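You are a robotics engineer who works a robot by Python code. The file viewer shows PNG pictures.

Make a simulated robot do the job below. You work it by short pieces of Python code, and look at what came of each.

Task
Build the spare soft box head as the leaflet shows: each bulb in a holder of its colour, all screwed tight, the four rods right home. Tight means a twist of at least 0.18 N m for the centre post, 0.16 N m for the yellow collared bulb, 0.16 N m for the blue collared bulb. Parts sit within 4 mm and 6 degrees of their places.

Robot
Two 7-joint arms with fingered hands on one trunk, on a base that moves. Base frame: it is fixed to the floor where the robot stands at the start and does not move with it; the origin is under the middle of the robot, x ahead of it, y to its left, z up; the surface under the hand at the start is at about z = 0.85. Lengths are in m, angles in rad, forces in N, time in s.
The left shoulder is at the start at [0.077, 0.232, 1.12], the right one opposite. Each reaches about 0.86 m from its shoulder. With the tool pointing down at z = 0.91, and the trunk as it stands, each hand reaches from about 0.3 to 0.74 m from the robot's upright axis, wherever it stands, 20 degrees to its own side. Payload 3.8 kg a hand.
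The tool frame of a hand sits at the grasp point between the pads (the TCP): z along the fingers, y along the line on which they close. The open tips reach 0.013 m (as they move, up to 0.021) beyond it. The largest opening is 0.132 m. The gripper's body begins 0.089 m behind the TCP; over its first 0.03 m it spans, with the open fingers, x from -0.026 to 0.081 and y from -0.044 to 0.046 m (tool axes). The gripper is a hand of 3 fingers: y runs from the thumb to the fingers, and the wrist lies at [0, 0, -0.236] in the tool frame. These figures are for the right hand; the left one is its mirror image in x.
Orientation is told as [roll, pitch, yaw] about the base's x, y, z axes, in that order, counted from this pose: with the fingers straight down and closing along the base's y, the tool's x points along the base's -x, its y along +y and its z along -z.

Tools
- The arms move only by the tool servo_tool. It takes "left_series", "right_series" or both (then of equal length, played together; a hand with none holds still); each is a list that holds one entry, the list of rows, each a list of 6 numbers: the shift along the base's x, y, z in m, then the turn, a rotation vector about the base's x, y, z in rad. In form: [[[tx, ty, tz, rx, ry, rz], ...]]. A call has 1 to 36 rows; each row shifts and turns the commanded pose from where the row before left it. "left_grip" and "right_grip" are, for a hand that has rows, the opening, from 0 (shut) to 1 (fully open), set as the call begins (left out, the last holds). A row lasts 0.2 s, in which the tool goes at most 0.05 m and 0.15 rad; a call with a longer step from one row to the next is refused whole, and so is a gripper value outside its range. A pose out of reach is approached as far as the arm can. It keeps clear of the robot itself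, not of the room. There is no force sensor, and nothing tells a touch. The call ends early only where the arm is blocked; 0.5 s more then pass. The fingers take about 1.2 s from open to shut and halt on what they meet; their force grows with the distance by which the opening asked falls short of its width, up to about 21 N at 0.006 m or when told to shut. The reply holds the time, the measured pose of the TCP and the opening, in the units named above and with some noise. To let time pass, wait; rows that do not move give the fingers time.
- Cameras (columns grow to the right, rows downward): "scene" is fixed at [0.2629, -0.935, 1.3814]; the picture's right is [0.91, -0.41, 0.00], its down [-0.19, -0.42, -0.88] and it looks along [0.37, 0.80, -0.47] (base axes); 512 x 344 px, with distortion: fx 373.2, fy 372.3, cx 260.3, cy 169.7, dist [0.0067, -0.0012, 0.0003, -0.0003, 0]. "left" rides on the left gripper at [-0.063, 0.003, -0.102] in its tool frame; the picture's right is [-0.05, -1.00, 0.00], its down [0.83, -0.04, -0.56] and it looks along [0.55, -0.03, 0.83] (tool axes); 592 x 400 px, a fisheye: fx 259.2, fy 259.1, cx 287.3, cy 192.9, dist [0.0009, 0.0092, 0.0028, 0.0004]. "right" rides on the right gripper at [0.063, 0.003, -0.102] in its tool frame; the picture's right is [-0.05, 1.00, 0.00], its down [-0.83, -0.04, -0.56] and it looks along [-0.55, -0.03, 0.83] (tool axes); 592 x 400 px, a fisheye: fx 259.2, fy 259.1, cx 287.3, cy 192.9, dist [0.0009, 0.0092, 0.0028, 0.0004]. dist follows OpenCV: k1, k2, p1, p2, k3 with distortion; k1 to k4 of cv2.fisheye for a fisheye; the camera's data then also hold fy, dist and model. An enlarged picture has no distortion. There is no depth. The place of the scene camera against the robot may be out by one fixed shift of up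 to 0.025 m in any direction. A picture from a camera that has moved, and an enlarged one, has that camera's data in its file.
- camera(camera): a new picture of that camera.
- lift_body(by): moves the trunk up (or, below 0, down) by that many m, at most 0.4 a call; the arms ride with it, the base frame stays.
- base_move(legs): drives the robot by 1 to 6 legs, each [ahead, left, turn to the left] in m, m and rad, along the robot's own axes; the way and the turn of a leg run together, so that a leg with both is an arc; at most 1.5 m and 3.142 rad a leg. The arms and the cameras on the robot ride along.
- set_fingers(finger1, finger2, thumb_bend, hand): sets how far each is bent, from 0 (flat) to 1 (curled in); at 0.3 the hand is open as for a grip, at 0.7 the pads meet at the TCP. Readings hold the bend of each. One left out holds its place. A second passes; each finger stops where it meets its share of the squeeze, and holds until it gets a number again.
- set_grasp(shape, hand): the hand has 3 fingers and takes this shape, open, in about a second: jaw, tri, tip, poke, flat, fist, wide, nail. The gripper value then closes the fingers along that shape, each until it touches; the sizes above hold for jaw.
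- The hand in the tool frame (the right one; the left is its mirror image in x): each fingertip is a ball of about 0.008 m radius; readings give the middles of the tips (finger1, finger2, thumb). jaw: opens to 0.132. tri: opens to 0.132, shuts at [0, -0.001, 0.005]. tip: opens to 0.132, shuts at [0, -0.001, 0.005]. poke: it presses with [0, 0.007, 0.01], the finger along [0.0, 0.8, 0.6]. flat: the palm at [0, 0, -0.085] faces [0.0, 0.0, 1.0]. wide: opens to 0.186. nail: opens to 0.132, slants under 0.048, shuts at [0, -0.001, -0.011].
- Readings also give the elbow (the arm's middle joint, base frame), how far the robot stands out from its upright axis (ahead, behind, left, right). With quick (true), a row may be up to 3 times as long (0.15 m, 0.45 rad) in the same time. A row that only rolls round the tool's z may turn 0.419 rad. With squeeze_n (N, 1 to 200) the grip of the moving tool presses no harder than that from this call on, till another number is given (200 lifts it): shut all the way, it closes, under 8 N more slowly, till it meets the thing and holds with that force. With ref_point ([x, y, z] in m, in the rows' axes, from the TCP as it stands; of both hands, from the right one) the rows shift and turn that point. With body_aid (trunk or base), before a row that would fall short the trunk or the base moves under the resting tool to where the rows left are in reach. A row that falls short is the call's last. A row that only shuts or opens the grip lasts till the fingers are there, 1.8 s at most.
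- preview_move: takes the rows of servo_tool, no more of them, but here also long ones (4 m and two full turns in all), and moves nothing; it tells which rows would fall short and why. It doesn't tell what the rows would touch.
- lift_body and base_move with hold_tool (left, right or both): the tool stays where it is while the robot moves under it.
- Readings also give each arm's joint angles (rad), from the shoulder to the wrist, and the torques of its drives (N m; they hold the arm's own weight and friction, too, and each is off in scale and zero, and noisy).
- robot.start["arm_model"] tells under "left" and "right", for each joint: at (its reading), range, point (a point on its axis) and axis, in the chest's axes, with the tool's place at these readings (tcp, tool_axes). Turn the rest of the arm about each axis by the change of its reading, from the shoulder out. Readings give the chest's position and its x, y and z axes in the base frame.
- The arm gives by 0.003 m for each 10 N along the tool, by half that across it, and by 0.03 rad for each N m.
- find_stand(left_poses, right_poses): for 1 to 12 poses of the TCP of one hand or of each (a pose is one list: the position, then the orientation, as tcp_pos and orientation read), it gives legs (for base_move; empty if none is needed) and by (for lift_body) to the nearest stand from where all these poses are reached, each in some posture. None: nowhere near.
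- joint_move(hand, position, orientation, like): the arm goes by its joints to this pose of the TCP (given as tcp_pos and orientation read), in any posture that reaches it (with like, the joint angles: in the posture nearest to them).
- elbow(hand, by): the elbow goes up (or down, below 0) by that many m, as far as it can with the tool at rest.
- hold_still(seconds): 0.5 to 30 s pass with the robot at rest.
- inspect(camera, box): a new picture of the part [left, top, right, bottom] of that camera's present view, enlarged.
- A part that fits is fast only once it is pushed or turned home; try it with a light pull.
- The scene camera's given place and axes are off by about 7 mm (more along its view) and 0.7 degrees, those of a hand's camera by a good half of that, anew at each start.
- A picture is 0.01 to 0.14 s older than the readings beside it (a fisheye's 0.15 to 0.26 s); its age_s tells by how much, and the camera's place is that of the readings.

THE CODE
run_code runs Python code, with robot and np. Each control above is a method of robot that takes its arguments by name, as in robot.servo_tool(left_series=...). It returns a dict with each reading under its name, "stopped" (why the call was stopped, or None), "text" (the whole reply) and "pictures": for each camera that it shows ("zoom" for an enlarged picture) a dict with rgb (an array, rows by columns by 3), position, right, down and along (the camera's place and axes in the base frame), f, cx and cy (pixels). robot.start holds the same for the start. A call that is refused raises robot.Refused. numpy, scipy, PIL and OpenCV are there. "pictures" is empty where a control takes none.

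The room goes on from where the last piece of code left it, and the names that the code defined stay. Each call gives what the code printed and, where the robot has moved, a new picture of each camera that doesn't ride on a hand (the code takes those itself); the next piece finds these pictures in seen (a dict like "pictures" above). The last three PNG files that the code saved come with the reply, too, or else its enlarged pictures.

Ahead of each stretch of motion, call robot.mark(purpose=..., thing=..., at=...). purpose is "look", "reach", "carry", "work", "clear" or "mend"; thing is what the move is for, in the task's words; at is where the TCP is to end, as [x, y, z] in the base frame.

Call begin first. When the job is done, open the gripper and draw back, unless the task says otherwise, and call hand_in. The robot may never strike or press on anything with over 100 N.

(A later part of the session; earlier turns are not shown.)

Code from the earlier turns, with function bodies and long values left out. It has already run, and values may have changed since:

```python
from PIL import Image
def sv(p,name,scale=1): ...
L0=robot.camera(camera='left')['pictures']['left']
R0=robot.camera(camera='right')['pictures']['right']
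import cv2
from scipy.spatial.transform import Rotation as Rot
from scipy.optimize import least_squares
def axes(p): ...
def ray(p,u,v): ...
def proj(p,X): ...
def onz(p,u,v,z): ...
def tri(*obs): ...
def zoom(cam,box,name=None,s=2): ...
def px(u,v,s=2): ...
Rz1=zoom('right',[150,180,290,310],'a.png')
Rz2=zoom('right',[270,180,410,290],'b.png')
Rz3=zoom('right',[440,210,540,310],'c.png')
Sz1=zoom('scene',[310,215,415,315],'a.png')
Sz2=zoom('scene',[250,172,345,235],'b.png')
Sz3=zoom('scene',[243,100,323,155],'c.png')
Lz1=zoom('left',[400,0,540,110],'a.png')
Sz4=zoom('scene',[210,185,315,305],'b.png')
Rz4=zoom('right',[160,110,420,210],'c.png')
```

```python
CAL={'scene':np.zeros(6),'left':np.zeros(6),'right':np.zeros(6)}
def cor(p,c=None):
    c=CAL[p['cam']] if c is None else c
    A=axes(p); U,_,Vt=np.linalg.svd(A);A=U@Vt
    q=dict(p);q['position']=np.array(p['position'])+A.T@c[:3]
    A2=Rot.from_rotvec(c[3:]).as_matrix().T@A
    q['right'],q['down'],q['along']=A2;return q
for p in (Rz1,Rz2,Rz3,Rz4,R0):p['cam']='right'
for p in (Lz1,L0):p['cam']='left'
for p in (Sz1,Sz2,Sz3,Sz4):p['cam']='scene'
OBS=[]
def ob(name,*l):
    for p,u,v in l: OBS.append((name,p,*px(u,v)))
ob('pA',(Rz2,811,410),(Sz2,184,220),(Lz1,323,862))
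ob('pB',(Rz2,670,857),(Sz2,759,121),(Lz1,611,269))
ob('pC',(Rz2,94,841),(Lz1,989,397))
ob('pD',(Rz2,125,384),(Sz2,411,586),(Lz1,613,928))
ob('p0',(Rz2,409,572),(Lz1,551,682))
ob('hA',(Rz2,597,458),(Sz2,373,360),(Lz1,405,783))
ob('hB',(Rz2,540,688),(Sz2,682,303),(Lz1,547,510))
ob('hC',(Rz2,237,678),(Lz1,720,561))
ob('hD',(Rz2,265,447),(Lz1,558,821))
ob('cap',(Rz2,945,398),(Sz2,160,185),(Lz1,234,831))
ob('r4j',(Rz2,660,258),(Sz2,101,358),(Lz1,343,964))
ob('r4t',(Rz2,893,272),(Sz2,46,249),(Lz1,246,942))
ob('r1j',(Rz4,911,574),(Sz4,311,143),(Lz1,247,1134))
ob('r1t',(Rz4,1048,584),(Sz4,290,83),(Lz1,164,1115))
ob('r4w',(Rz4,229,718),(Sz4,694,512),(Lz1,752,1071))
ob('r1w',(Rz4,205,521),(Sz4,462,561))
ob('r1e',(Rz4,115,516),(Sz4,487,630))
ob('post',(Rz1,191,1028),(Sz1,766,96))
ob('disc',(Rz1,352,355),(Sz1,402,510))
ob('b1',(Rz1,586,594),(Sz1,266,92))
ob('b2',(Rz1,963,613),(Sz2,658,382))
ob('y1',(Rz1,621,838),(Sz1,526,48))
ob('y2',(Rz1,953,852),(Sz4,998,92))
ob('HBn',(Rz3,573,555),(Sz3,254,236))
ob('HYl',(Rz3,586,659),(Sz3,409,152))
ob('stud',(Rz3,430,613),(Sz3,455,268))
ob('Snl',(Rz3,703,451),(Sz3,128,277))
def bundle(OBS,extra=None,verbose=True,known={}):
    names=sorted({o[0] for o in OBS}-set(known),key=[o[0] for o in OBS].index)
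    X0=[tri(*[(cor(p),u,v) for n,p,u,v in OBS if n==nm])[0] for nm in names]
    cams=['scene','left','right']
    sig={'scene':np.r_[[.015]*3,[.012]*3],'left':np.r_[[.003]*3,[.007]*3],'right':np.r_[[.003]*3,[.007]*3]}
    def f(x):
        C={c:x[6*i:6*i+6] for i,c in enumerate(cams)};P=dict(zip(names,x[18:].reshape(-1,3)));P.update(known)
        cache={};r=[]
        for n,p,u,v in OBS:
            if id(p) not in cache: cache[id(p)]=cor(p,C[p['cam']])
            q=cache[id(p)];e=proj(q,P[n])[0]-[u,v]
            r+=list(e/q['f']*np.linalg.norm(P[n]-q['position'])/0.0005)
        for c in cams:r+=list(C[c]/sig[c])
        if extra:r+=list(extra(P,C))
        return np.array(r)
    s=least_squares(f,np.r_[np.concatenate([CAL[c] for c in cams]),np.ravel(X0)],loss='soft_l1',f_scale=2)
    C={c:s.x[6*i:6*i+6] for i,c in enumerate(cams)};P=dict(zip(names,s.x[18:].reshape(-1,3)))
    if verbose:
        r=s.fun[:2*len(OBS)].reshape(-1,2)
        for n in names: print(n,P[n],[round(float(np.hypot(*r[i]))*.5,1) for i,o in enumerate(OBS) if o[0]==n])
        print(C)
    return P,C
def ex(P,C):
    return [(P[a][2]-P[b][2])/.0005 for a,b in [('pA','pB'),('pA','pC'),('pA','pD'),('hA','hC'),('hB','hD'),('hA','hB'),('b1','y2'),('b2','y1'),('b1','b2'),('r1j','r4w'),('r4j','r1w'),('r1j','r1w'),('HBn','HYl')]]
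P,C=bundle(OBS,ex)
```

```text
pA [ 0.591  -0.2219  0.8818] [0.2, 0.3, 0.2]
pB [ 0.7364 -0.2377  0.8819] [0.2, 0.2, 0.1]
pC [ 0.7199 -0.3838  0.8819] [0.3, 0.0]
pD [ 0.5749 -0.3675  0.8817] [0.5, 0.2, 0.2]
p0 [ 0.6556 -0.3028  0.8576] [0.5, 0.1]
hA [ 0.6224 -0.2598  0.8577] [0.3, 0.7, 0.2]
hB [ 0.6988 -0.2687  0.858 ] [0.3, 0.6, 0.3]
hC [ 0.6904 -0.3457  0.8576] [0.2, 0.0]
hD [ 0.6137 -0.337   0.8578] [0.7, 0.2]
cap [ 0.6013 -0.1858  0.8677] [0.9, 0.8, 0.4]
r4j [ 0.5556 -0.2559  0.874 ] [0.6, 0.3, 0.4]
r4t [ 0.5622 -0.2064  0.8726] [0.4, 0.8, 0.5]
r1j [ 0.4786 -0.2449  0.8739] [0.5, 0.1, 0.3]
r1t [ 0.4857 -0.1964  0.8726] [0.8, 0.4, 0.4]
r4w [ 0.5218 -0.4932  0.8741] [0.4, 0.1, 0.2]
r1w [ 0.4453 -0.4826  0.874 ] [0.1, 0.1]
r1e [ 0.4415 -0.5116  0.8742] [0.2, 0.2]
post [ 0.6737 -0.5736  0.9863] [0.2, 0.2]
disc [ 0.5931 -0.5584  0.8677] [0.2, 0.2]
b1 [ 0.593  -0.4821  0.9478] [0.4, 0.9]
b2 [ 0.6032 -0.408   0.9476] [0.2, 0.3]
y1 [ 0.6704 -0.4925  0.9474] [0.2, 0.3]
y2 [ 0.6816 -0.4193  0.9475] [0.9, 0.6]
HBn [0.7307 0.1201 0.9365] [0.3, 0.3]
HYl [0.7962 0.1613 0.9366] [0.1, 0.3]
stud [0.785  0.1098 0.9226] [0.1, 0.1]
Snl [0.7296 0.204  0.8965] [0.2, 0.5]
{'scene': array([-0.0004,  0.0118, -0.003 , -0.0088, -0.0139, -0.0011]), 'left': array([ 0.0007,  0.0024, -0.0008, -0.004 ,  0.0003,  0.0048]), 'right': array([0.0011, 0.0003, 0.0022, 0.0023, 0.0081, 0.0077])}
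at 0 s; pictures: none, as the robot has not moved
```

```python
CAL.update(C)
S0=robot.camera(camera='scene');print(S0.keys());print(S0['text']);S0=S0['pictures']['scene'];S0['cam']='scene';sv(S0,'a.png',3)
def oz(p,u,v,z,s=2): return onz(cor(p),*px(u,v,s),z)
print('table corners',oz(L0,240,155,.85),oz(L0,1075,320,.85),oz(R0,257,222,.85),oz(R0,1133,312,.85),oz(L0,238,10,.85))
print('wall/table',oz(Sz3,0,325,.85),oz(Sz3,980,210,.85),oz(Sz3,1024,250,.85),oz(Rz3,1184,8,.85),oz(Rz3,430,700,.85))
print('floor wall',oz(L0,440,170,0),oz(L0,435,520,0),oz(R0,868,5,0),oz(R0,830,230,0))
print('feet',oz(L0,535,255,0.05),oz(L0,612,258,0.05),oz(L0,535,255,0.15))
print('box',tri((cor(Rz4),*px(918,190)),(cor(L0),*px(697,445))), oz(Rz4,918,190,.2),oz(Rz4,510,167,.2))
print('leaflet',oz(Lz1,512,82,.853),oz(Sz2,825,100,.853),oz(Sz1,980,530,.853))
```

```text
dict_keys(['stopped', 'text', 'taken', 'pictures'])
taken
table corners [0.4916 0.3092 0.85  ] [ 0.393 -0.612  0.85 ] [ 0.3898 -0.6024  0.85  ] [0.4905 0.3151 0.85  ] [0.6189 0.2987 0.85  ]
wall/table [0.7244 0.2941 0.85  ] [1.045  0.2565 0.85  ] [1.0385 0.2201 0.85  ] [0.5716 0.3111 0.85  ] [0.9819 0.2682 0.85  ]
floor wall [0.3111 0.3358 0.    ] [-0.937   0.4698  0.    ] [0.0903 0.359  0.    ] [0.6784 0.298  0.    ]
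feet [0.1082 0.0945 0.05  ] [ 0.1093 -0.0945  0.05  ] [0.1437 0.0885 0.15  ]
box (array([ 0.3044, -0.1808,  0.898 ]), [0.0974, 0.0974]) [ 0.4361 -0.0571  0.2   ] [ 0.4    -0.4056  0.2   ]
leaflet [ 0.7814 -0.2017  0.853 ] [ 0.7854 -0.1943  0.853 ] [ 0.7374 -0.615   0.853 ]
at 0 s; pictures: a.png
```

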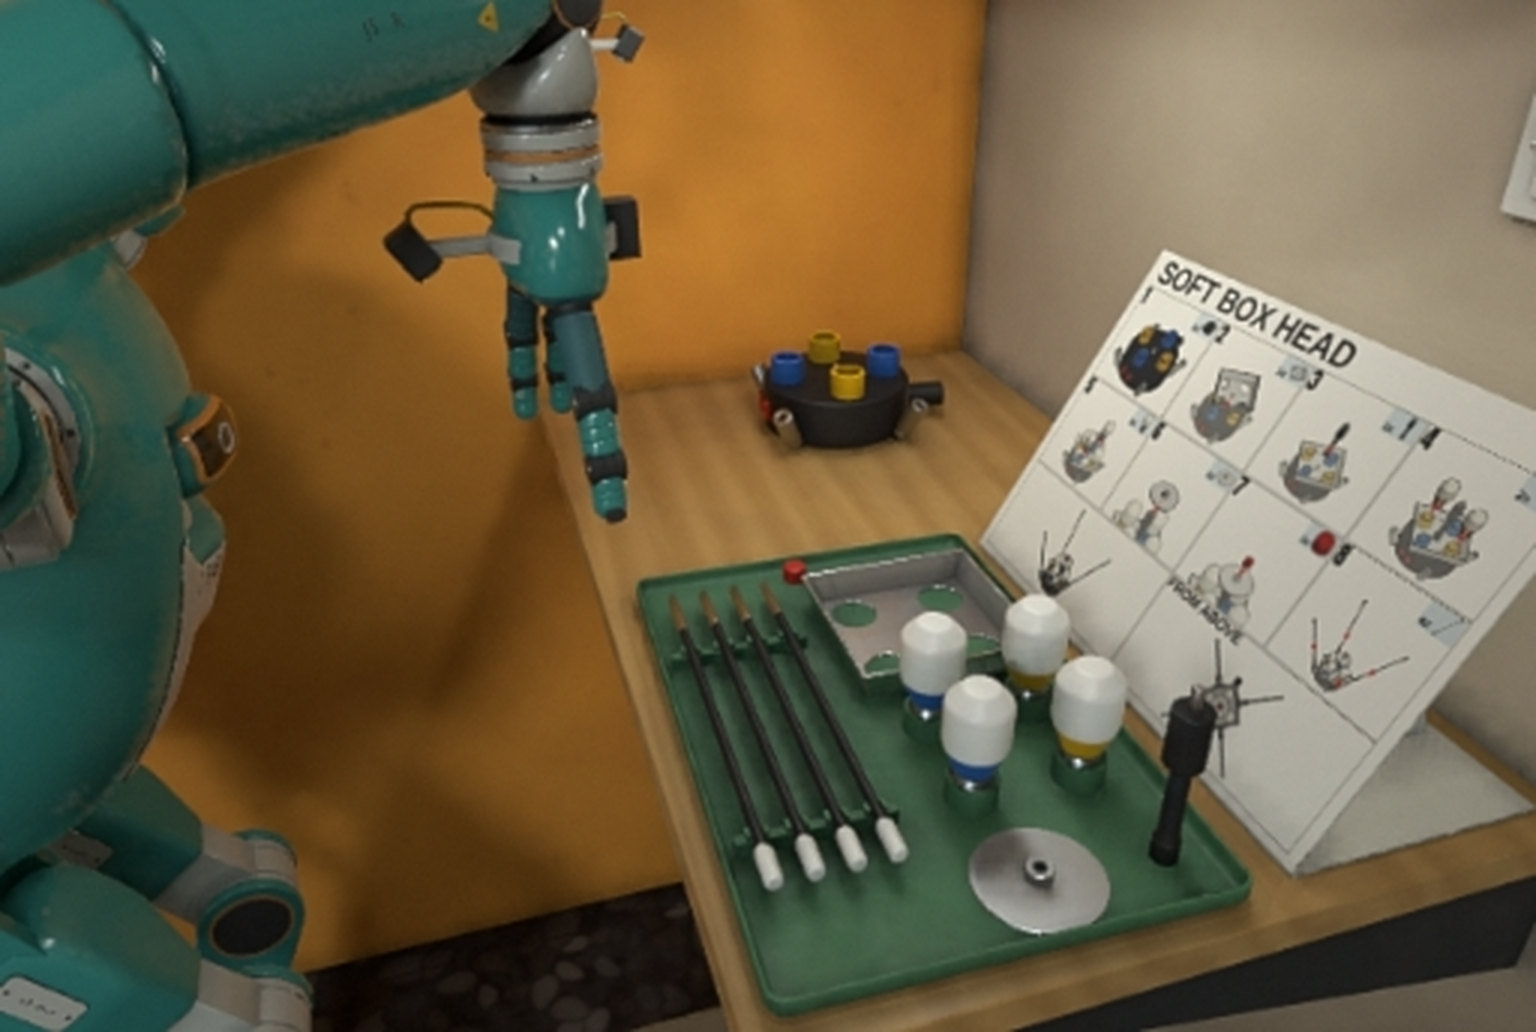

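```python
from PIL import ImageDraw
def circ(c,r,ax=(0,0,1),n=48):
    ax=np.array(ax,float);ax/=np.linalg.norm(ax);a=np.cross(ax,[1,0.1,0]);a/=np.linalg.norm(a);b=np.cross(ax,a)
    t=np.linspace(0,2*np.pi,n+1);return np.array(c)+r*(np.outer(np.cos(t),a)+np.outer(np.sin(t),b))
def over(p,curves,name,s=2,box=None,gain=1.0,col=(0,255,0)):
    a=np.clip(255*(np.asarray(p['rgb'])/255.)**(1/gain),0,255).astype('uint8')
    im=Image.fromarray(a);x0=y0=0
    if box: im=im.crop(box);x0,y0=box[:2]
    im=im.resize((int(im.width*s),int(im.height*s)),Image.LANCZOS);d=ImageDraw.Draw(im);q=cor(p)
    for c in curves:
        uv=(proj(q,c)-[x0,y0]+.5)*s-.5
        if len(uv)==1: u,v=uv[0];d.line([u-6,v,u+6,v],fill=(255,0,255));d.line([u,v-6,u,v+6],fill=(255,0,255))
        else: d.line([tuple(x) for x in uv],fill=col,width=1)
    im.save(name)
def pol(a,r,z=0): return np.array([r*np.cos(a),r*np.sin(a),z])
ob_h=[(Sz3,254,236,'H',2),(Sz3,409,152,'H',1),(Sz3,656,207,'H',0),(Sz3,507,297,'H',3),(Rz3,573,555,'H',2),(Rz3,586,659,'H',1),
 (Sz3,232,489,'M',2),(Sz3,810,441,'M',3),(Sz3,130,275,'M',1),(Rz3,703,451,'M',1),(Sz3,455,268,'S',0),(Rz3,430,613,'S',0)]
def hp(x,k,i):
    c=np.r_[x[0],x[1],0]
    return c+{'H':pol(x[2]+i*np.pi/2,x[3],x[4]),'M':pol(x[2]+np.pi/4+i*np.pi/2,x[5],x[6]),'S':np.r_[0,0,x[7]]}[k]
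s=least_squares(lambda x:np.concatenate([proj(cor(p),hp(x,k,i))[0]-px(u,v) for p,u,v,k,i in ob_h]),[.785,.11,-.2,.055,.936,.109,.896,.92]);print(s.x,s.fun);hx=s.x
def sock(hx,i,tilt,L=.045,r=.0092):
    a=hx[2]+np.pi/4+i*np.pi/2;m=hp(hx,'M',i);ax=pol(a,np.sin(tilt),np.cos(tilt))
    return [circ(m-ax*t,r,ax) for t in (0,L/2,L)]+[circ(m,.0045,ax)]
cv=sum([sock(hx,i,np.radians(30)) for i in range(4)],[])+[circ(hp(hx,'H',i),.0175) for i in range(4)]+[circ(hp(hx,'H',i)-[0,0,.025],.0175) for i in range(4)]+[circ([hx[0],hx[1],z],.08) for z in(.852,.908)]
over(Sz3,cv,'a.png',3,gain=1.3);over(Rz3,cv,'b.png',4,box=(170,140,400,370),gain=1.3)
for uv in [(697,445),(770,640),(830,455),(990,590),(1000,635)]: print(uv,[oz(L0,*uv,z) for z in (0,.4,.6)])
```

```text
[ 0.7854  0.1099 -0.2226  0.0548  0.9356  0.1076  0.898   0.9225] [ 0.1832  0.4586  0.7798  0.7465  0.194   0.0747 -0.1007 -0.6058  0.5712  0.0849  0.5735 -0.4014 -0.45   -0.3571 -0.0091 -0.3874 -1.2047  0.0512 -1.072
  0.1764  0.4875  0.1576 -0.0951  0.3093]
(697, 445) [array([-0.5193, -0.4322,  0.    ]), array([-0.1831, -0.2878,  0.4   ]), array([-0.015 , -0.2157,  0.6   ])]
(770, 640) [array([-1.9135, -1.1618, -0.    ]), array([-1.1341, -0.7855,  0.4   ]), array([-0.7444, -0.5974,  0.6   ])]
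(830, 455) [array([-0.5599, -0.9464,  0.    ]), array([-0.2108, -0.6386,  0.4   ]), array([-0.0363, -0.4847,  0.6   ])]
(990, 590) [array([-1.7383, -2.7283,  0.    ]), array([-1.0146, -1.8541,  0.4   ]), array([-0.6528, -1.417 ,  0.6   ])]
(1000, 635) [array([-2.5392, -3.5326,  0.    ]), array([-1.5609, -2.4027,  0.4   ]), array([-1.0718, -1.8377,  0.6   ])]
at 0 s; pictures: a.png, b.png
```

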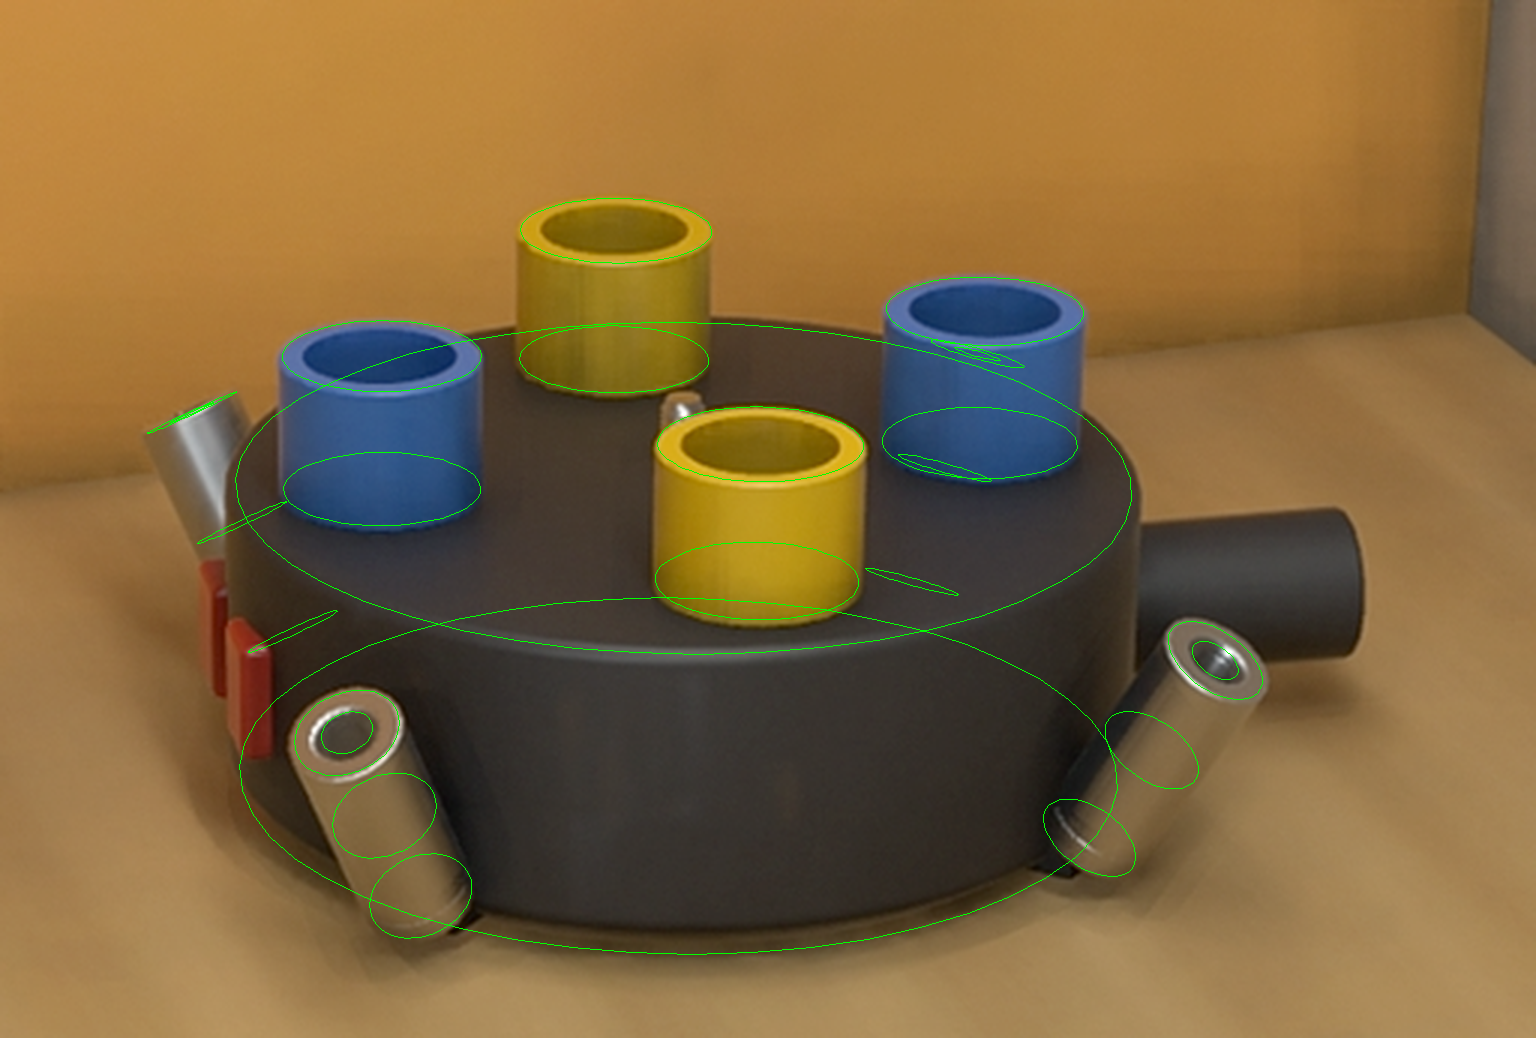

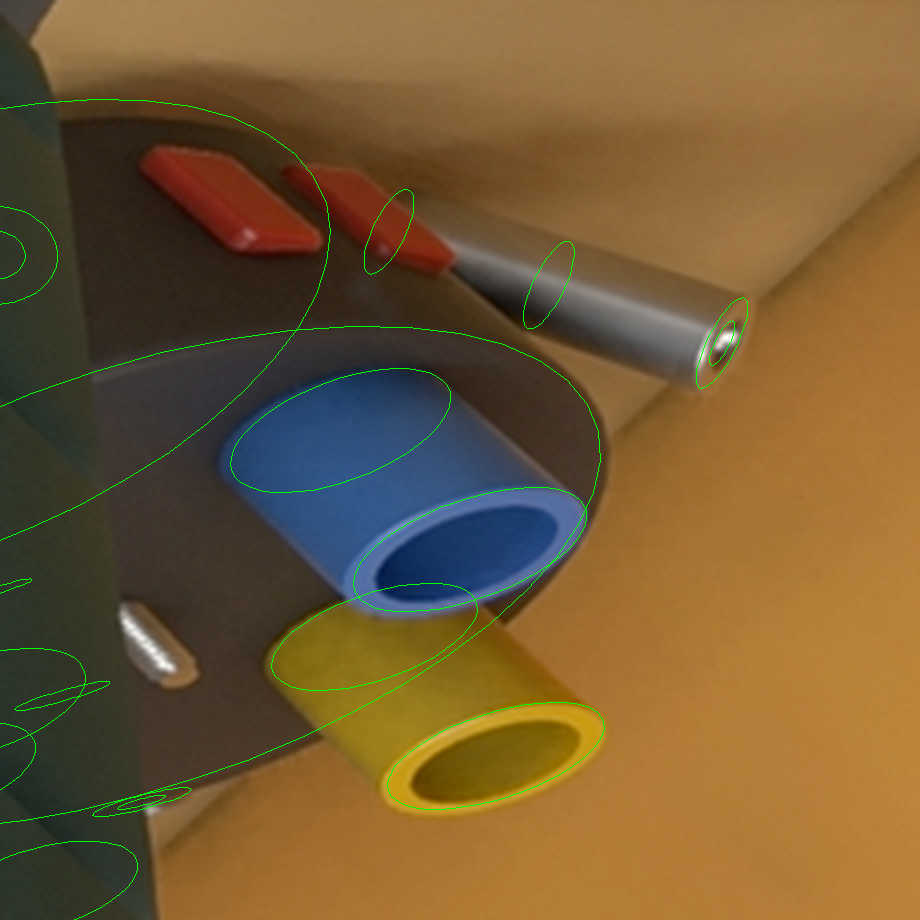

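```python
AM=robot.start['arm_model']
R0T=np.diag([-1.,1,-1])
def RT(rpy): return Rot.from_euler('xyz',rpy).as_matrix()@R0T
def RPY(R): return Rot.from_matrix(R@R0T).as_euler('xyz')
def rz(a): return Rot.from_rotvec([0,0,a]).as_matrix()
def rv(v): return Rot.from_rotvec(v).as_matrix()
CH0=(np.array([0.0335,-0.0006,1.1011]),np.array(robot.start['chest axes']).T)
def chest(c): return rz(c[2])@CH0[0]+[c[0],c[1],0],rz(c[2])@CH0[1]
def fk(h,q,ch):
    m=AM[h];R=np.eye(3);t=np.zeros(3);pts=[];axs=[]
    for i in range(7):
        p=np.array(m['point'][i]);a=np.array(m['axis'][i]);a=a/np.linalg.norm(a)
        pts.append(R@p+t);axs.append(R@a)
        Ri=rv(a*(q[i]-m['at'][i]));t=R@(p-Ri@p)+t;R=R@Ri
    tcp=R@np.array(m['tcp'])+t;Rt=R@np.array(m['tool_axes']).T
    return ch[1]@tcp+ch[0],ch[1]@Rt,np.array(pts)@ch[1].T+ch[0],np.array(axs)@ch[1].T
def ik(h,p,R,q0,ch,it=80,bias=0.0):
    q=np.array(q0,float);rg=np.array(AM[h]['range'])
    for k in range(it):
        t,Rt,pts,axs=fk(h,q,ch);e=np.r_[p-t,0.3*Rot.from_matrix(R@Rt.T).as_rotvec()]
        if np.linalg.norm(e)<2e-4:break
        J=np.vstack([np.cross(axs,t-pts).T,0.3*axs.T]);free=np.ones(7)
        for _ in range(2):
            Jf=J*free;dq=Jf.T@np.linalg.solve(Jf@Jf.T+4e-4*np.eye(6),e)
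            free=free*~(((q<=rg[:,0]+.031)&(dq<0))|((q>=rg[:,1]-.031)&(dq>0)))
        dq*=min(1,.25/np.abs(dq).max());q=np.clip(q+dq,rg[:,0]+.03,rg[:,1]-.03)
    return q,float(np.linalg.norm(e)),pts[3]
def track(h,poses,q0,ch,n=8):
    q=np.array(q0);out=[]
    for p,R in poses:
        t,Rt,_,_=fk(h,q,ch);w=Rot.from_matrix(R@Rt.T).as_rotvec()
        for s in np.linspace(0,1,n+1)[1:]: q,e,el=ik(h,t+(np.array(p)-t)*s,rv(w*s)@Rt,q,ch,it=25)
        out.append((q,e,el))
    return out
def pose(yaw,tilt=0,roll=0): # fingers lean toward azimuth yaw by tilt
    return rz(yaw)@rv([0,-tilt,0])@rz(roll)@R0T
d2r=np.radians
print(fk('left',AM['left']['at'],CH0)[0],fk('right',AM['right']['at'],CH0)[0])
print('cabinet',oz(R0,257,135,0),oz(R0,145,598,.85),oz(R0,0,330,.85),oz(R0,0,250,0))
for c in [(0.04,-0.19,0.45),(0.03,-0.2,0.6)]:
    ch=chest(c);print(c)
    T=np.array([.70,.056,.886]);W=np.array([.62,-.005,0]);Rl=pose(d2r(25),d2r(65))
    for o in track('left',[(T-Rl[:,2]*.08,Rl),(T,Rl),(T+W-[.785,.11,0],Rl)],AM['left']['at'],ch):print(' L',*o)
    seq=[([.655,-.303,.87],pose(d2r(-6))),(W+[0,0,.93],pose(d2r(32))),([.674,-.574,.96],pose(d2r(20))),(W+[0,0,1.05],pose(d2r(90))),(W+[0,0,1.02],pose(d2r(-20))),([.68,-.42,.92],pose(d2r(-6))),(W+[.012,.054,1.03],pose(d2r(77))),(W+[.054,-.012,1.03],pose(d2r(-13))),(W+[0,0,1.08],pose(0)),([.46,-.38,.875],pose(d2r(82),d2r(30)))]
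    for o in track('right',seq,AM['right']['at'],ch):print(' R',*o)
print(robot.preview_move(right_series=[[[0.1,0,-0.05,0,0,0]]]))
```

```text
[0.4759 0.0202 1.1558] [ 0.384  -0.3596  1.1039]
cabinet [ 0.3264 -1.1327  0.    ] [ 0.974  -1.1726  0.85  ] [ 0.4313 -1.0684  0.85  ] [ 0.3833 -2.4925  0.    ]
(0.04, -0.19, 0.45)
 L [ 2.2481  0.4242 -1.9227  1.6894 -2.5269  1.3344  0.5698] 0.00015201177187006886 [0.3118 0.1488 1.1847]
 L [ 2.1448  0.354  -1.958   1.3603 -2.5644  1.1203  0.477 ] 8.564475004643574e-06 [0.3212 0.1395 1.144 ]
 L [ 2.2196  0.233  -1.8739  1.9001 -2.4947  1.6825  0.774 ] 1.0447490488450276e-05 [0.3284 0.0938 1.1592]
 R [-0.5296  2.5356  0.4979  1.5826  2.2995 -0.9599 -0.702 ] 5.570868505024109e-05 [ 0.4556 -0.4636  1.2609]
 R [-0.8983  2.5356  1.4008  1.6395  1.8757 -1.1435 -0.7094] 0.1472132377799989 [ 0.4873 -0.4558  1.1875]
 R [-0.9547  1.8938  1.2885  1.2738  1.8669 -1.5539 -1.6364] 0.00014530168297831664 [ 0.3801 -0.63    1.1926]
 R [-0.7465  2.5356  1.4874  1.5311  1.9843 -1.3498 -1.7672] 0.14601443939218087 [ 0.4778 -0.4512  1.2204]
 R [-0.7996  2.5356  1.4923  1.5609  1.9446 -1.3104  0.1614] 0.14404036067702483 [ 0.4813 -0.4524  1.21  ]
 R [-1.0423  2.1158  1.3421  1.4541  1.8851 -1.4101 -0.8093] 3.6267669619821814e-05 [ 0.429  -0.578   1.1949]
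 R [-0.7072  2.5356  1.3632  1.6006  2.0138 -1.1642 -1.5339] 0.18464122305591144 [ 0.4767 -0.4506  1.2237]
 R [-0.8109  2.5356  1.4781  1.4393  1.9392 -1.3228 -0.0772] 0.15155816639987035 [ 0.4815 -0.4524  1.2093]
 R [-0.7062  2.5356  1.5013  1.5073  2.0084 -1.3905 -0.2121] 0.1473392493525172 [ 0.4746 -0.4506  1.2286]
 R [-1.0039  1.4052  1.1204  2.3826  1.8896 -0.8619 -2.2679] 2.2295455227532383e-05 [ 0.2425 -0.7028  1.1614]
(0.03, -0.2, 0.6)
 L [ 2.2591  0.2561 -1.8976  1.49   -2.5173  1.1945  0.4801] 0.00017615736744348143 [0.2696 0.1265 1.1735]
 L [ 2.1394  0.1416 -1.9323  1.0881 -2.5208  0.9636  0.3513] 2.2730377080321948e-05 [0.2804 0.1058 1.1232]
 L [ 2.2558  0.1211 -1.8649  1.765  -2.5201  1.5426  0.6942] 1.016057175487001e-05 [0.2808 0.0863 1.1596]
 R [-0.343   2.3404  0.2974  1.6934  2.2014 -0.9705 -0.6309] 8.69783229640814e-05 [ 0.4658 -0.4764  1.26  ]
 R [-1.1219  2.5356  1.6759  1.5194  1.7631 -1.3637 -0.6944] 0.09270715919952266 [ 0.5065 -0.3937  1.2073]
 R [-1.1211  1.6795  1.4221  1.3437  1.8469 -1.5554 -1.6336] 0.00015196461087540886 [ 0.3802 -0.6307  1.1928]
 R [-0.7343  2.5356  1.4227  1.423   2.0158 -1.4517 -1.7868] 0.09347102126025536 [ 0.501  -0.3925  1.2227]
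 R [-0.8028  2.5356  1.4503  1.4465  1.9716 -1.4169  0.1497] 0.09167298200589333 [ 0.5056 -0.3934  1.2101]
 R [-1.0053  1.8962  1.2847  1.5451  1.8549 -1.4234 -0.7849] 5.098639770006317e-05 [ 0.4325 -0.5841  1.1918]
 R [-0.939   2.5356  1.6597  1.4325  1.8625 -1.4213 -1.4866] 0.1377471168905778 [ 0.4937 -0.3928  1.24  ]
 R [-0.8221  2.5356  1.4465  1.3126  1.9601 -1.4366 -0.105 ] 0.09800305879360902 [ 0.5061 -0.3935  1.2084]
 R [-0.8644  2.5356  1.6974  1.386   1.905  -1.5976 -0.1867] 0.09758146961527088 [ 0.4869 -0.3935  1.2536]
 R [-1.099   1.182   1.1492  2.4201  1.8966 -0.8714 -2.3224] 3.113750728675685e-05 [ 0.234  -0.6933  1.1634]
{'stopped': None, 'text': 'every row is in reach\nright fingertips at the last pose, as now bent (base frame): [[0.472, -0.285, 1.049], [0.496, -0.285, 1.049], [0.484, -0.434, 1.05]]', 'every row is in reach': '', 'right fingertips at the last pose, as now bent (base frame)': [[0.472, -0.285, 1.049], [0.496, -0.285, 1.049], [0.484, -0.434, 1.05]], 'pictures': {}}
at 0 s; pictures: scene
```

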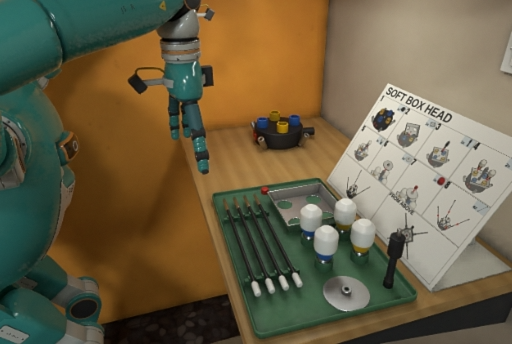

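```python
W=np.array([.62,-.005,0])
for c in [(0.05,-0.18,0.45),(0.07,-0.16,0.35)]:
  ch=chest(c);print(c,'S',fk('right',AM['right']['at'],ch)[2][1])
  for qs in ([2.3,.8,-1.5,1.5,2.2,-1.2,-1],[2.3,.8,-1.5,1.5,-.9,1.2,2.1]):
    seq=[([.655,-.303,.87],pose(d2r(-6))),(W+[0,0,.93],pose(d2r(32))),([.674,-.574,.96],pose(d2r(20))),(W+[0,0,1.05],pose(d2r(90))),(W+[0,0,1.02],pose(d2r(-20))),([.68,-.42,.92],pose(d2r(-6))),(W+[.012,.054,1.03],pose(d2r(77))),(W+[.054,-.012,1.03],pose(d2r(-13))),(W+[0,0,1.08],pose(0)),([.46,-.38,.875],pose(d2r(82),d2r(30)))]
    q0=ik('right',np.array([.655,-.303,1.0]),pose(d2r(-6)),qs,ch)[0];print(q0)
    for o in track('right',seq,q0,ch):print(' R',o[0],round(o[1],3),o[2])
```

```text
(0.05, -0.18, 0.45) S [ 0.2095 -0.3728  1.0913]
[ 2.3918  1.6017 -1.8515  1.7086  1.936  -1.543  -0.4884]
 R [ 2.1693  1.5591 -1.9549  1.7876  1.8255 -1.2115 -0.4477] 0.0 [ 0.4831 -0.5274  1.204 ]
 R [ 2.2392  0.7884 -1.7468  1.2833  1.9855 -1.3786 -0.798 ] 0.0 [ 0.5238 -0.2846  1.2114]
 R [ 2.2509  2.0171 -1.8901  1.4288  1.8087 -1.5697 -1.6379] 0.0 [ 0.3801 -0.6292  1.1897]
 R [ 2.3746  0.7822 -1.6384  1.1215  2.0402 -1.6351 -1.8768] 0.0 [ 0.5056 -0.2795  1.2538]
 R [ 2.4594  0.7688 -1.8972  1.1771  2.2015 -1.463   0.0006] 0.0 [ 0.496  -0.2767  1.271 ]
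 R [ 2.3764  1.7828 -2.1112  1.6521  1.8654 -1.3631 -0.7852] 0.0 [ 0.4345 -0.5824  1.2092]
 R [ 2.3702  0.5516 -1.7485  0.7918  2.117  -1.6163 -1.7746] 0.0 [ 0.4851 -0.2101  1.2374]
 R [ 2.4237  0.7073 -1.9521  0.8975  2.244  -1.5394 -0.3288] 0.0 [ 0.4972 -0.258   1.2573]
 R [ 2.5371  0.7398 -1.8974  1.0464  2.2567 -1.5904 -0.4087] 0.0 [ 0.4809 -0.2686  1.2918]
 R [ 2.0509  2.5356 -2.0024  2.4651  1.9134 -0.8969 -2.4139] 0.0 [ 0.2198 -0.676   1.1648]
[ 2.408   1.5999 -1.8727  1.7085 -1.2016  1.5371  2.6513]
 R [ 2.1848  1.5565 -1.9752  1.7874 -1.3115  1.205   2.6923] 0.0 [ 0.4831 -0.5265  1.2056]
 R [ 2.2469  0.7868 -1.7607  1.2833 -1.1459  1.3712  2.3404] 0.0 [ 0.5231 -0.284   1.2133]
 R [ 2.2711  2.0174 -1.908   1.4285 -1.3361  1.5713  1.5043] 0.0 [ 0.3802 -0.6293  1.1892]
 R [ 2.3822  0.7815 -1.6539  1.1215 -1.0904  1.6279  1.2614] 0.0 [ 0.5047 -0.2792  1.2556]
 R [ 2.648   0.6587 -2.3124  1.17   -0.5864  1.3032  2.972 ] 0.0 [ 0.4604 -0.2517  1.3112]
 R [ 2.719   1.7247 -2.5356  1.6366 -1.2066  1.2795  2.3257] 0.0 [ 0.4338 -0.5724  1.2317]
 R [ 2.4438  0.5289 -1.9612  0.79   -0.8344  1.5476  1.3156] 0.0 [ 0.4743 -0.2049  1.2532]
 R [ 2.5183  0.6536 -2.2192  0.8939 -0.6659  1.4575  2.7298] 0.0 [ 0.4816 -0.2455  1.2768]
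 R [ 2.6494  0.6847 -2.1638  1.0426 -0.6699  1.4976  2.6384] 0.0 [ 0.46   -0.2576  1.3149]
 R [ 2.0517  2.5356 -2.0028  2.4654 -1.2288  0.8972  0.7284] 0.0 [ 0.2198 -0.676   1.1646]
(0.07, -0.16, 0.35) S [ 0.2095 -0.3678  1.0913]
[ 2.3988  1.5169 -1.848   1.7177  1.959  -1.5158 -0.5022]
 R [ 2.1786  1.4722 -1.9424  1.7961  1.8306 -1.2016 -0.453 ] 0.0 [ 0.4825 -0.5257  1.2066]
 R [ 2.2586  0.7079 -1.7265  1.3048  1.9864 -1.3719 -0.7918] 0.0 [ 0.5256 -0.2849  1.2134]
 R [ 2.2343  1.9225 -1.8824  1.4282  1.8393 -1.5432 -1.6531] 0.0 [ 0.3793 -0.625   1.1967]
 R [ 2.3915  0.7078 -1.6106  1.146   2.049  -1.6259 -1.8711] 0.0 [ 0.5072 -0.2804  1.2563]
 R [ 2.4853  0.6927 -1.8805  1.2006  2.2228 -1.4443 -0.0023] 0.0 [ 0.4956 -0.2762  1.2761]
 R [ 2.3662  1.6878 -2.1008  1.6575  1.8939 -1.3329 -0.8007] 0.0 [ 0.4333 -0.5778  1.2173]
 R [ 2.3932  0.4827 -1.7155  0.8294  2.1196 -1.6063 -1.7611] 0.0 [ 0.4886 -0.2123  1.2403]
 R [ 2.4468  0.635  -1.9269  0.928   2.256  -1.5253 -0.3242] 0.0 [ 0.4985 -0.259   1.2612]
 R [ 2.5573  0.6704 -1.866   1.0729  2.2726 -1.5758 -0.4078] 0.0 [ 0.4813 -0.2692  1.2957]
 R [ 2.3553  2.5356 -2.174   2.4529  1.8203 -1.0724 -2.3712] 0.0 [ 0.2064 -0.6755  1.1154]
[ 2.4153  1.5147 -1.8703  1.7177 -1.1774  1.5086  2.6368]
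 R [ 2.1943  1.4691 -1.9638  1.7959 -1.3051  1.1935  2.6865] 0.0 [ 0.4824 -0.5246  1.2087]
 R [ 2.2666  0.7063 -1.7407  1.3048 -1.1444  1.3639  2.3464] 0.0 [ 0.5248 -0.2842  1.2154]
 R [ 2.2542  1.9222 -1.9026  1.4279 -1.3031  1.5428  1.4886] 0.0 [ 0.3793 -0.6249  1.1968]
 R [ 2.3991  0.7072 -1.6257  1.1461 -1.0814  1.6185  1.2669] 0.0 [ 0.5063 -0.2802  1.2581]
 R [ 2.6667  0.5921 -2.2619  1.1943 -0.5819  1.2915  2.972 ] 0.0 [ 0.4608 -0.2512  1.3146]
 R [ 2.6849  1.6026 -2.5356  1.6432 -1.1329  1.2108  2.2888] 0.0 [ 0.433  -0.5609  1.2494]
 R [ 2.472   0.4611 -1.9281  0.8277 -0.8278  1.5328  1.325 ] 0.0 [ 0.4768 -0.2065  1.2575]
 R [ 2.5466  0.5802 -2.1956  0.9243 -0.6463  1.4393  2.7274] 0.0 [ 0.4815 -0.2452  1.2819]
 R [ 2.6749  0.6157 -2.1332  1.0692 -0.6467  1.4796  2.6319] 0.0 [ 0.4588 -0.2568  1.3198]
 R [ 2.356   2.5356 -2.1744  2.4533 -1.3217  1.0726  0.7709] 0.0 [ 0.2064 -0.6755  1.1153]
at 0 s; pictures: none, as the robot has not moved
```

```python
ST={}
def upd(r,show=True):
    for k,v in r.items():
        if k not in('text','pictures'):ST[k]=v
    if r.get('stopped'):print('STOPPED',r['stopped'])
    if show: print(r['text'])
    return r
upd(robot.start,False)
robot.mark(purpose='reach',thing='soft box head hub',at=[0.45,0.06,1.155])
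r=upd(robot.base_move(legs=[[-0.003,-0.197,0.5]]))
def cam(c,name=None,s=2):
    p=robot.camera(camera=c)['pictures'][c];p['cam']=c
    if name:sv(p,name,s)
    return p
def zoom(cam,box,name=None,s=2):
    p=robot.inspect(camera=cam,box=[int(round(b)) for b in box])['pictures']['zoom'];p['cam']=cam
    if name: sv(p,name,s)
    return p
L1=cam('left','a.png');R1=cam('right','b.png')
```

```text
time_s: 2.7
left_tcp_pos: [0.4529, 0.057, 1.1555]
left_orientation: [0.0, 0.001, 0.504]
left_gripper_width: 0.1317
left_shape: jaw
left_bend: [0.3, 0.3, 0.3]
left_fingertips: [[-0.0121, 0.074, 0.0048], [0.0124, 0.0738, 0.0051], [0.0005, -0.075, 0.0039]]
left_joint angles: [2.527, 0.768, -1.4, 1.318, -1.023, 1.826, -0.398]
left_joint torques: [13.18, 3.78, 4.16, -3.05, -0.07, -0.03, -0.06]
left_elbow: [0.2145, 0.2145, 1.3011]
right_tcp_pos: [0.5543, -0.3208, 1.1039]
right_orientation: [-0.001, 0.001, 0.502]
right_gripper_width: 0.1319
right_shape: jaw
right_bend: [0.3, 0.3, 0.3]
right_fingertips: [[0.0121, 0.0736, 0.0046], [-0.0119, 0.0741, 0.0054], [0.0002, -0.0755, 0.0043]]
right_joint angles: [0.403, 2.213, 0.382, 1.833, 2.258, -1.689, -1.018]
right_joint torques: [6.97, 7.98, 4.49, -2.72, 0.03, -0.01, 0.07]
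right_elbow: [0.3881, -0.5608, 1.2866]
trunk travel left (down, up): [-0.4, 0.082]
robot x, y, heading: [0.0454, -0.1914, 0.5]
stands out: [0.563, 0.28, 0.336, 0.573]
chest position: [0.0745, -0.1742, 1.1007]
chest axes: [[0.8025, 0.4392, -0.404], [-0.4799, 0.8773, 0.0004], [0.3545, 0.1936, 0.9148]]
at 3 s; pictures: scene, a.png, b.png
```

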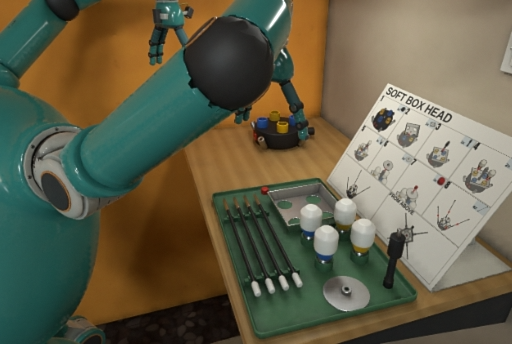

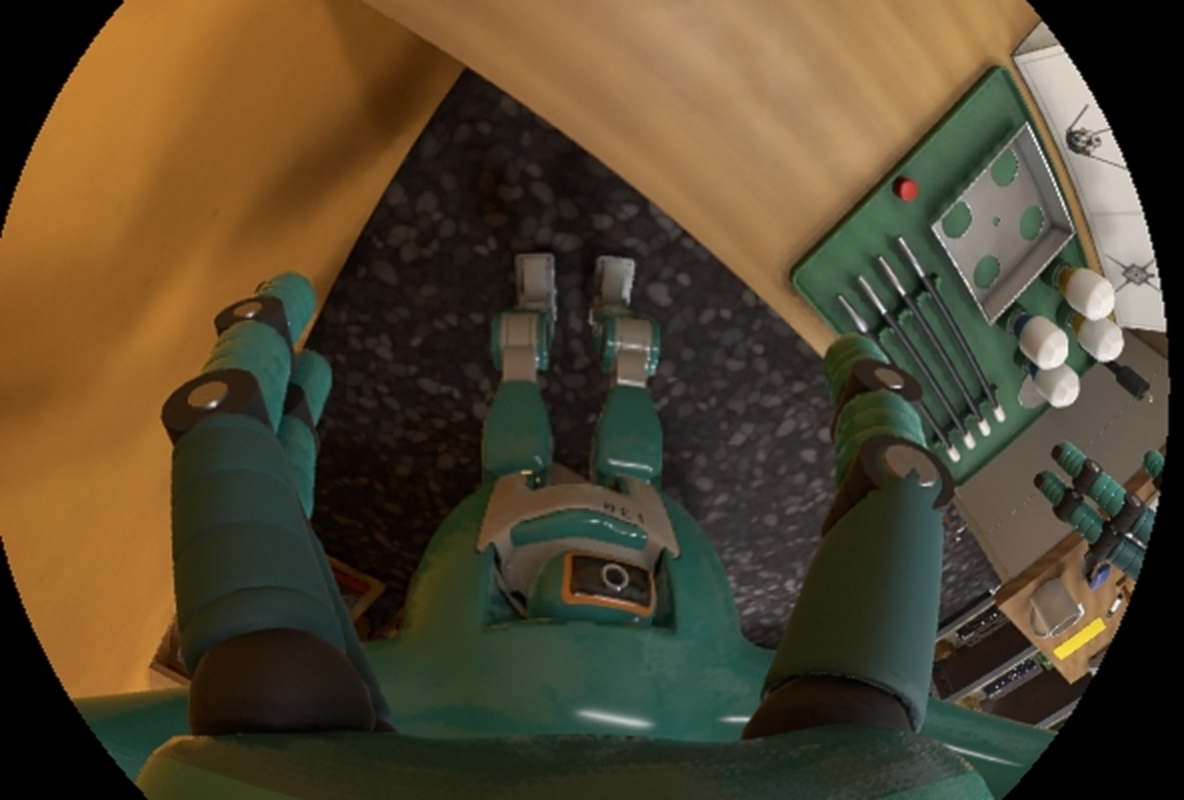

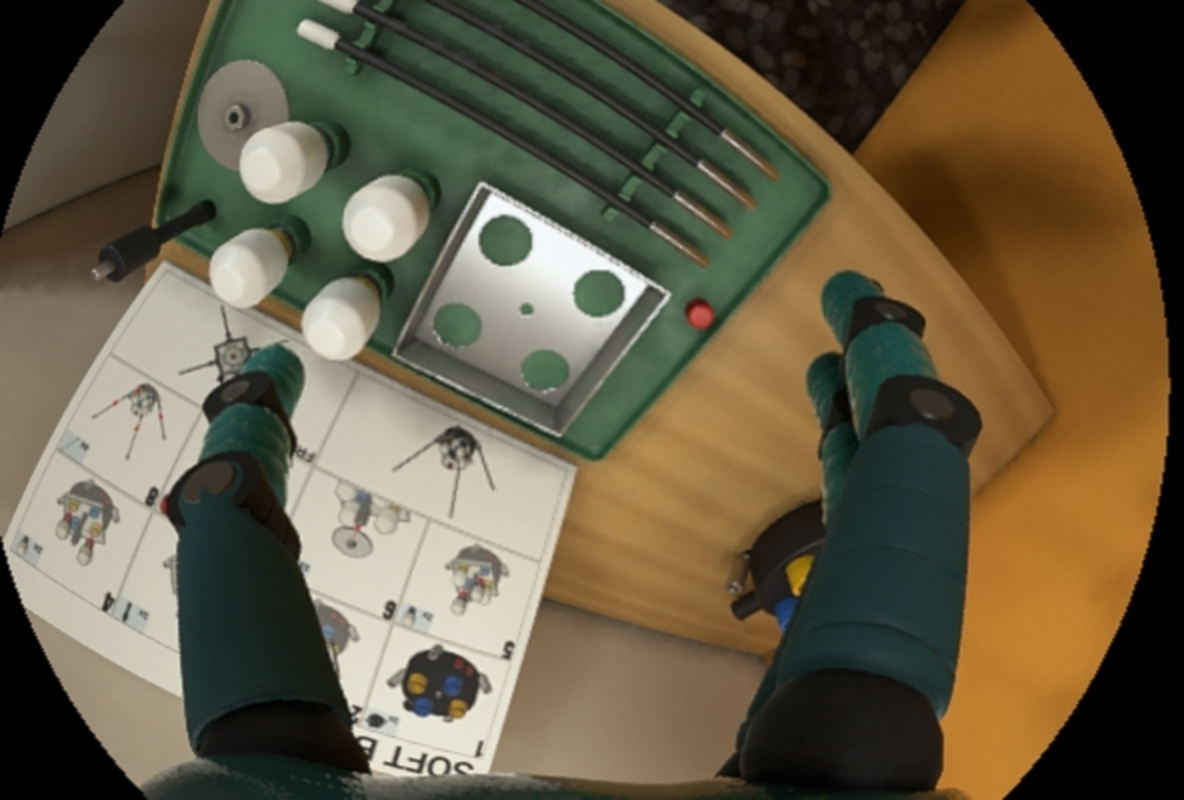

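```python
Rz5=zoom('right',[190,80,390,225],'a.png')
Rz6=zoom('right',[40,10,225,185],'b.png')
Lz2=zoom('left',[410,50,560,210],'c.png')
def show_pred(p,names):
    print({n:tuple(np.round((proj(cor(p),P[n])[0]+.5)*2-.5).astype(int).tolist()) for n in names})
show_pred(Rz5,['pA','pB','pC','pD','p0','cap','r4j','r4t','r1t']);show_pred(Rz6,['post','disc','b1','b2','y1','y2','r4w']);show_pred(Lz2,['pA','pB','pC','pD','p0','cap','r4j','r4t','r1t'])
```

```text
{'pA': (844, 586), 'pB': (545, 971), 'pC': (82, 749), 'pD': (322, 260), 'p0': (456, 632), 'cap': (928, 651), 'r4j': (796, 391), 'r4t': (951, 500), 'r1t': (1181, 221)}
{'post': (449, 1019), 'disc': (718, 814), 'b1': (789, 908), 'b2': (968, 1012), 'y1': (754, 1065), 'y2': (911, 1144), 'r4w': (873, 715)}
{'pA': (499, 932), 'pB': (751, 721), 'pC': (824, 892), 'pD': (591, 1050), 'p0': (626, 905), 'cap': (467, 885), 'r4j': (476, 995), 'r4t': (440, 952), 'r1t': (348, 1030)}
at 3 s; pictures: a.png, b.png, c.png
```

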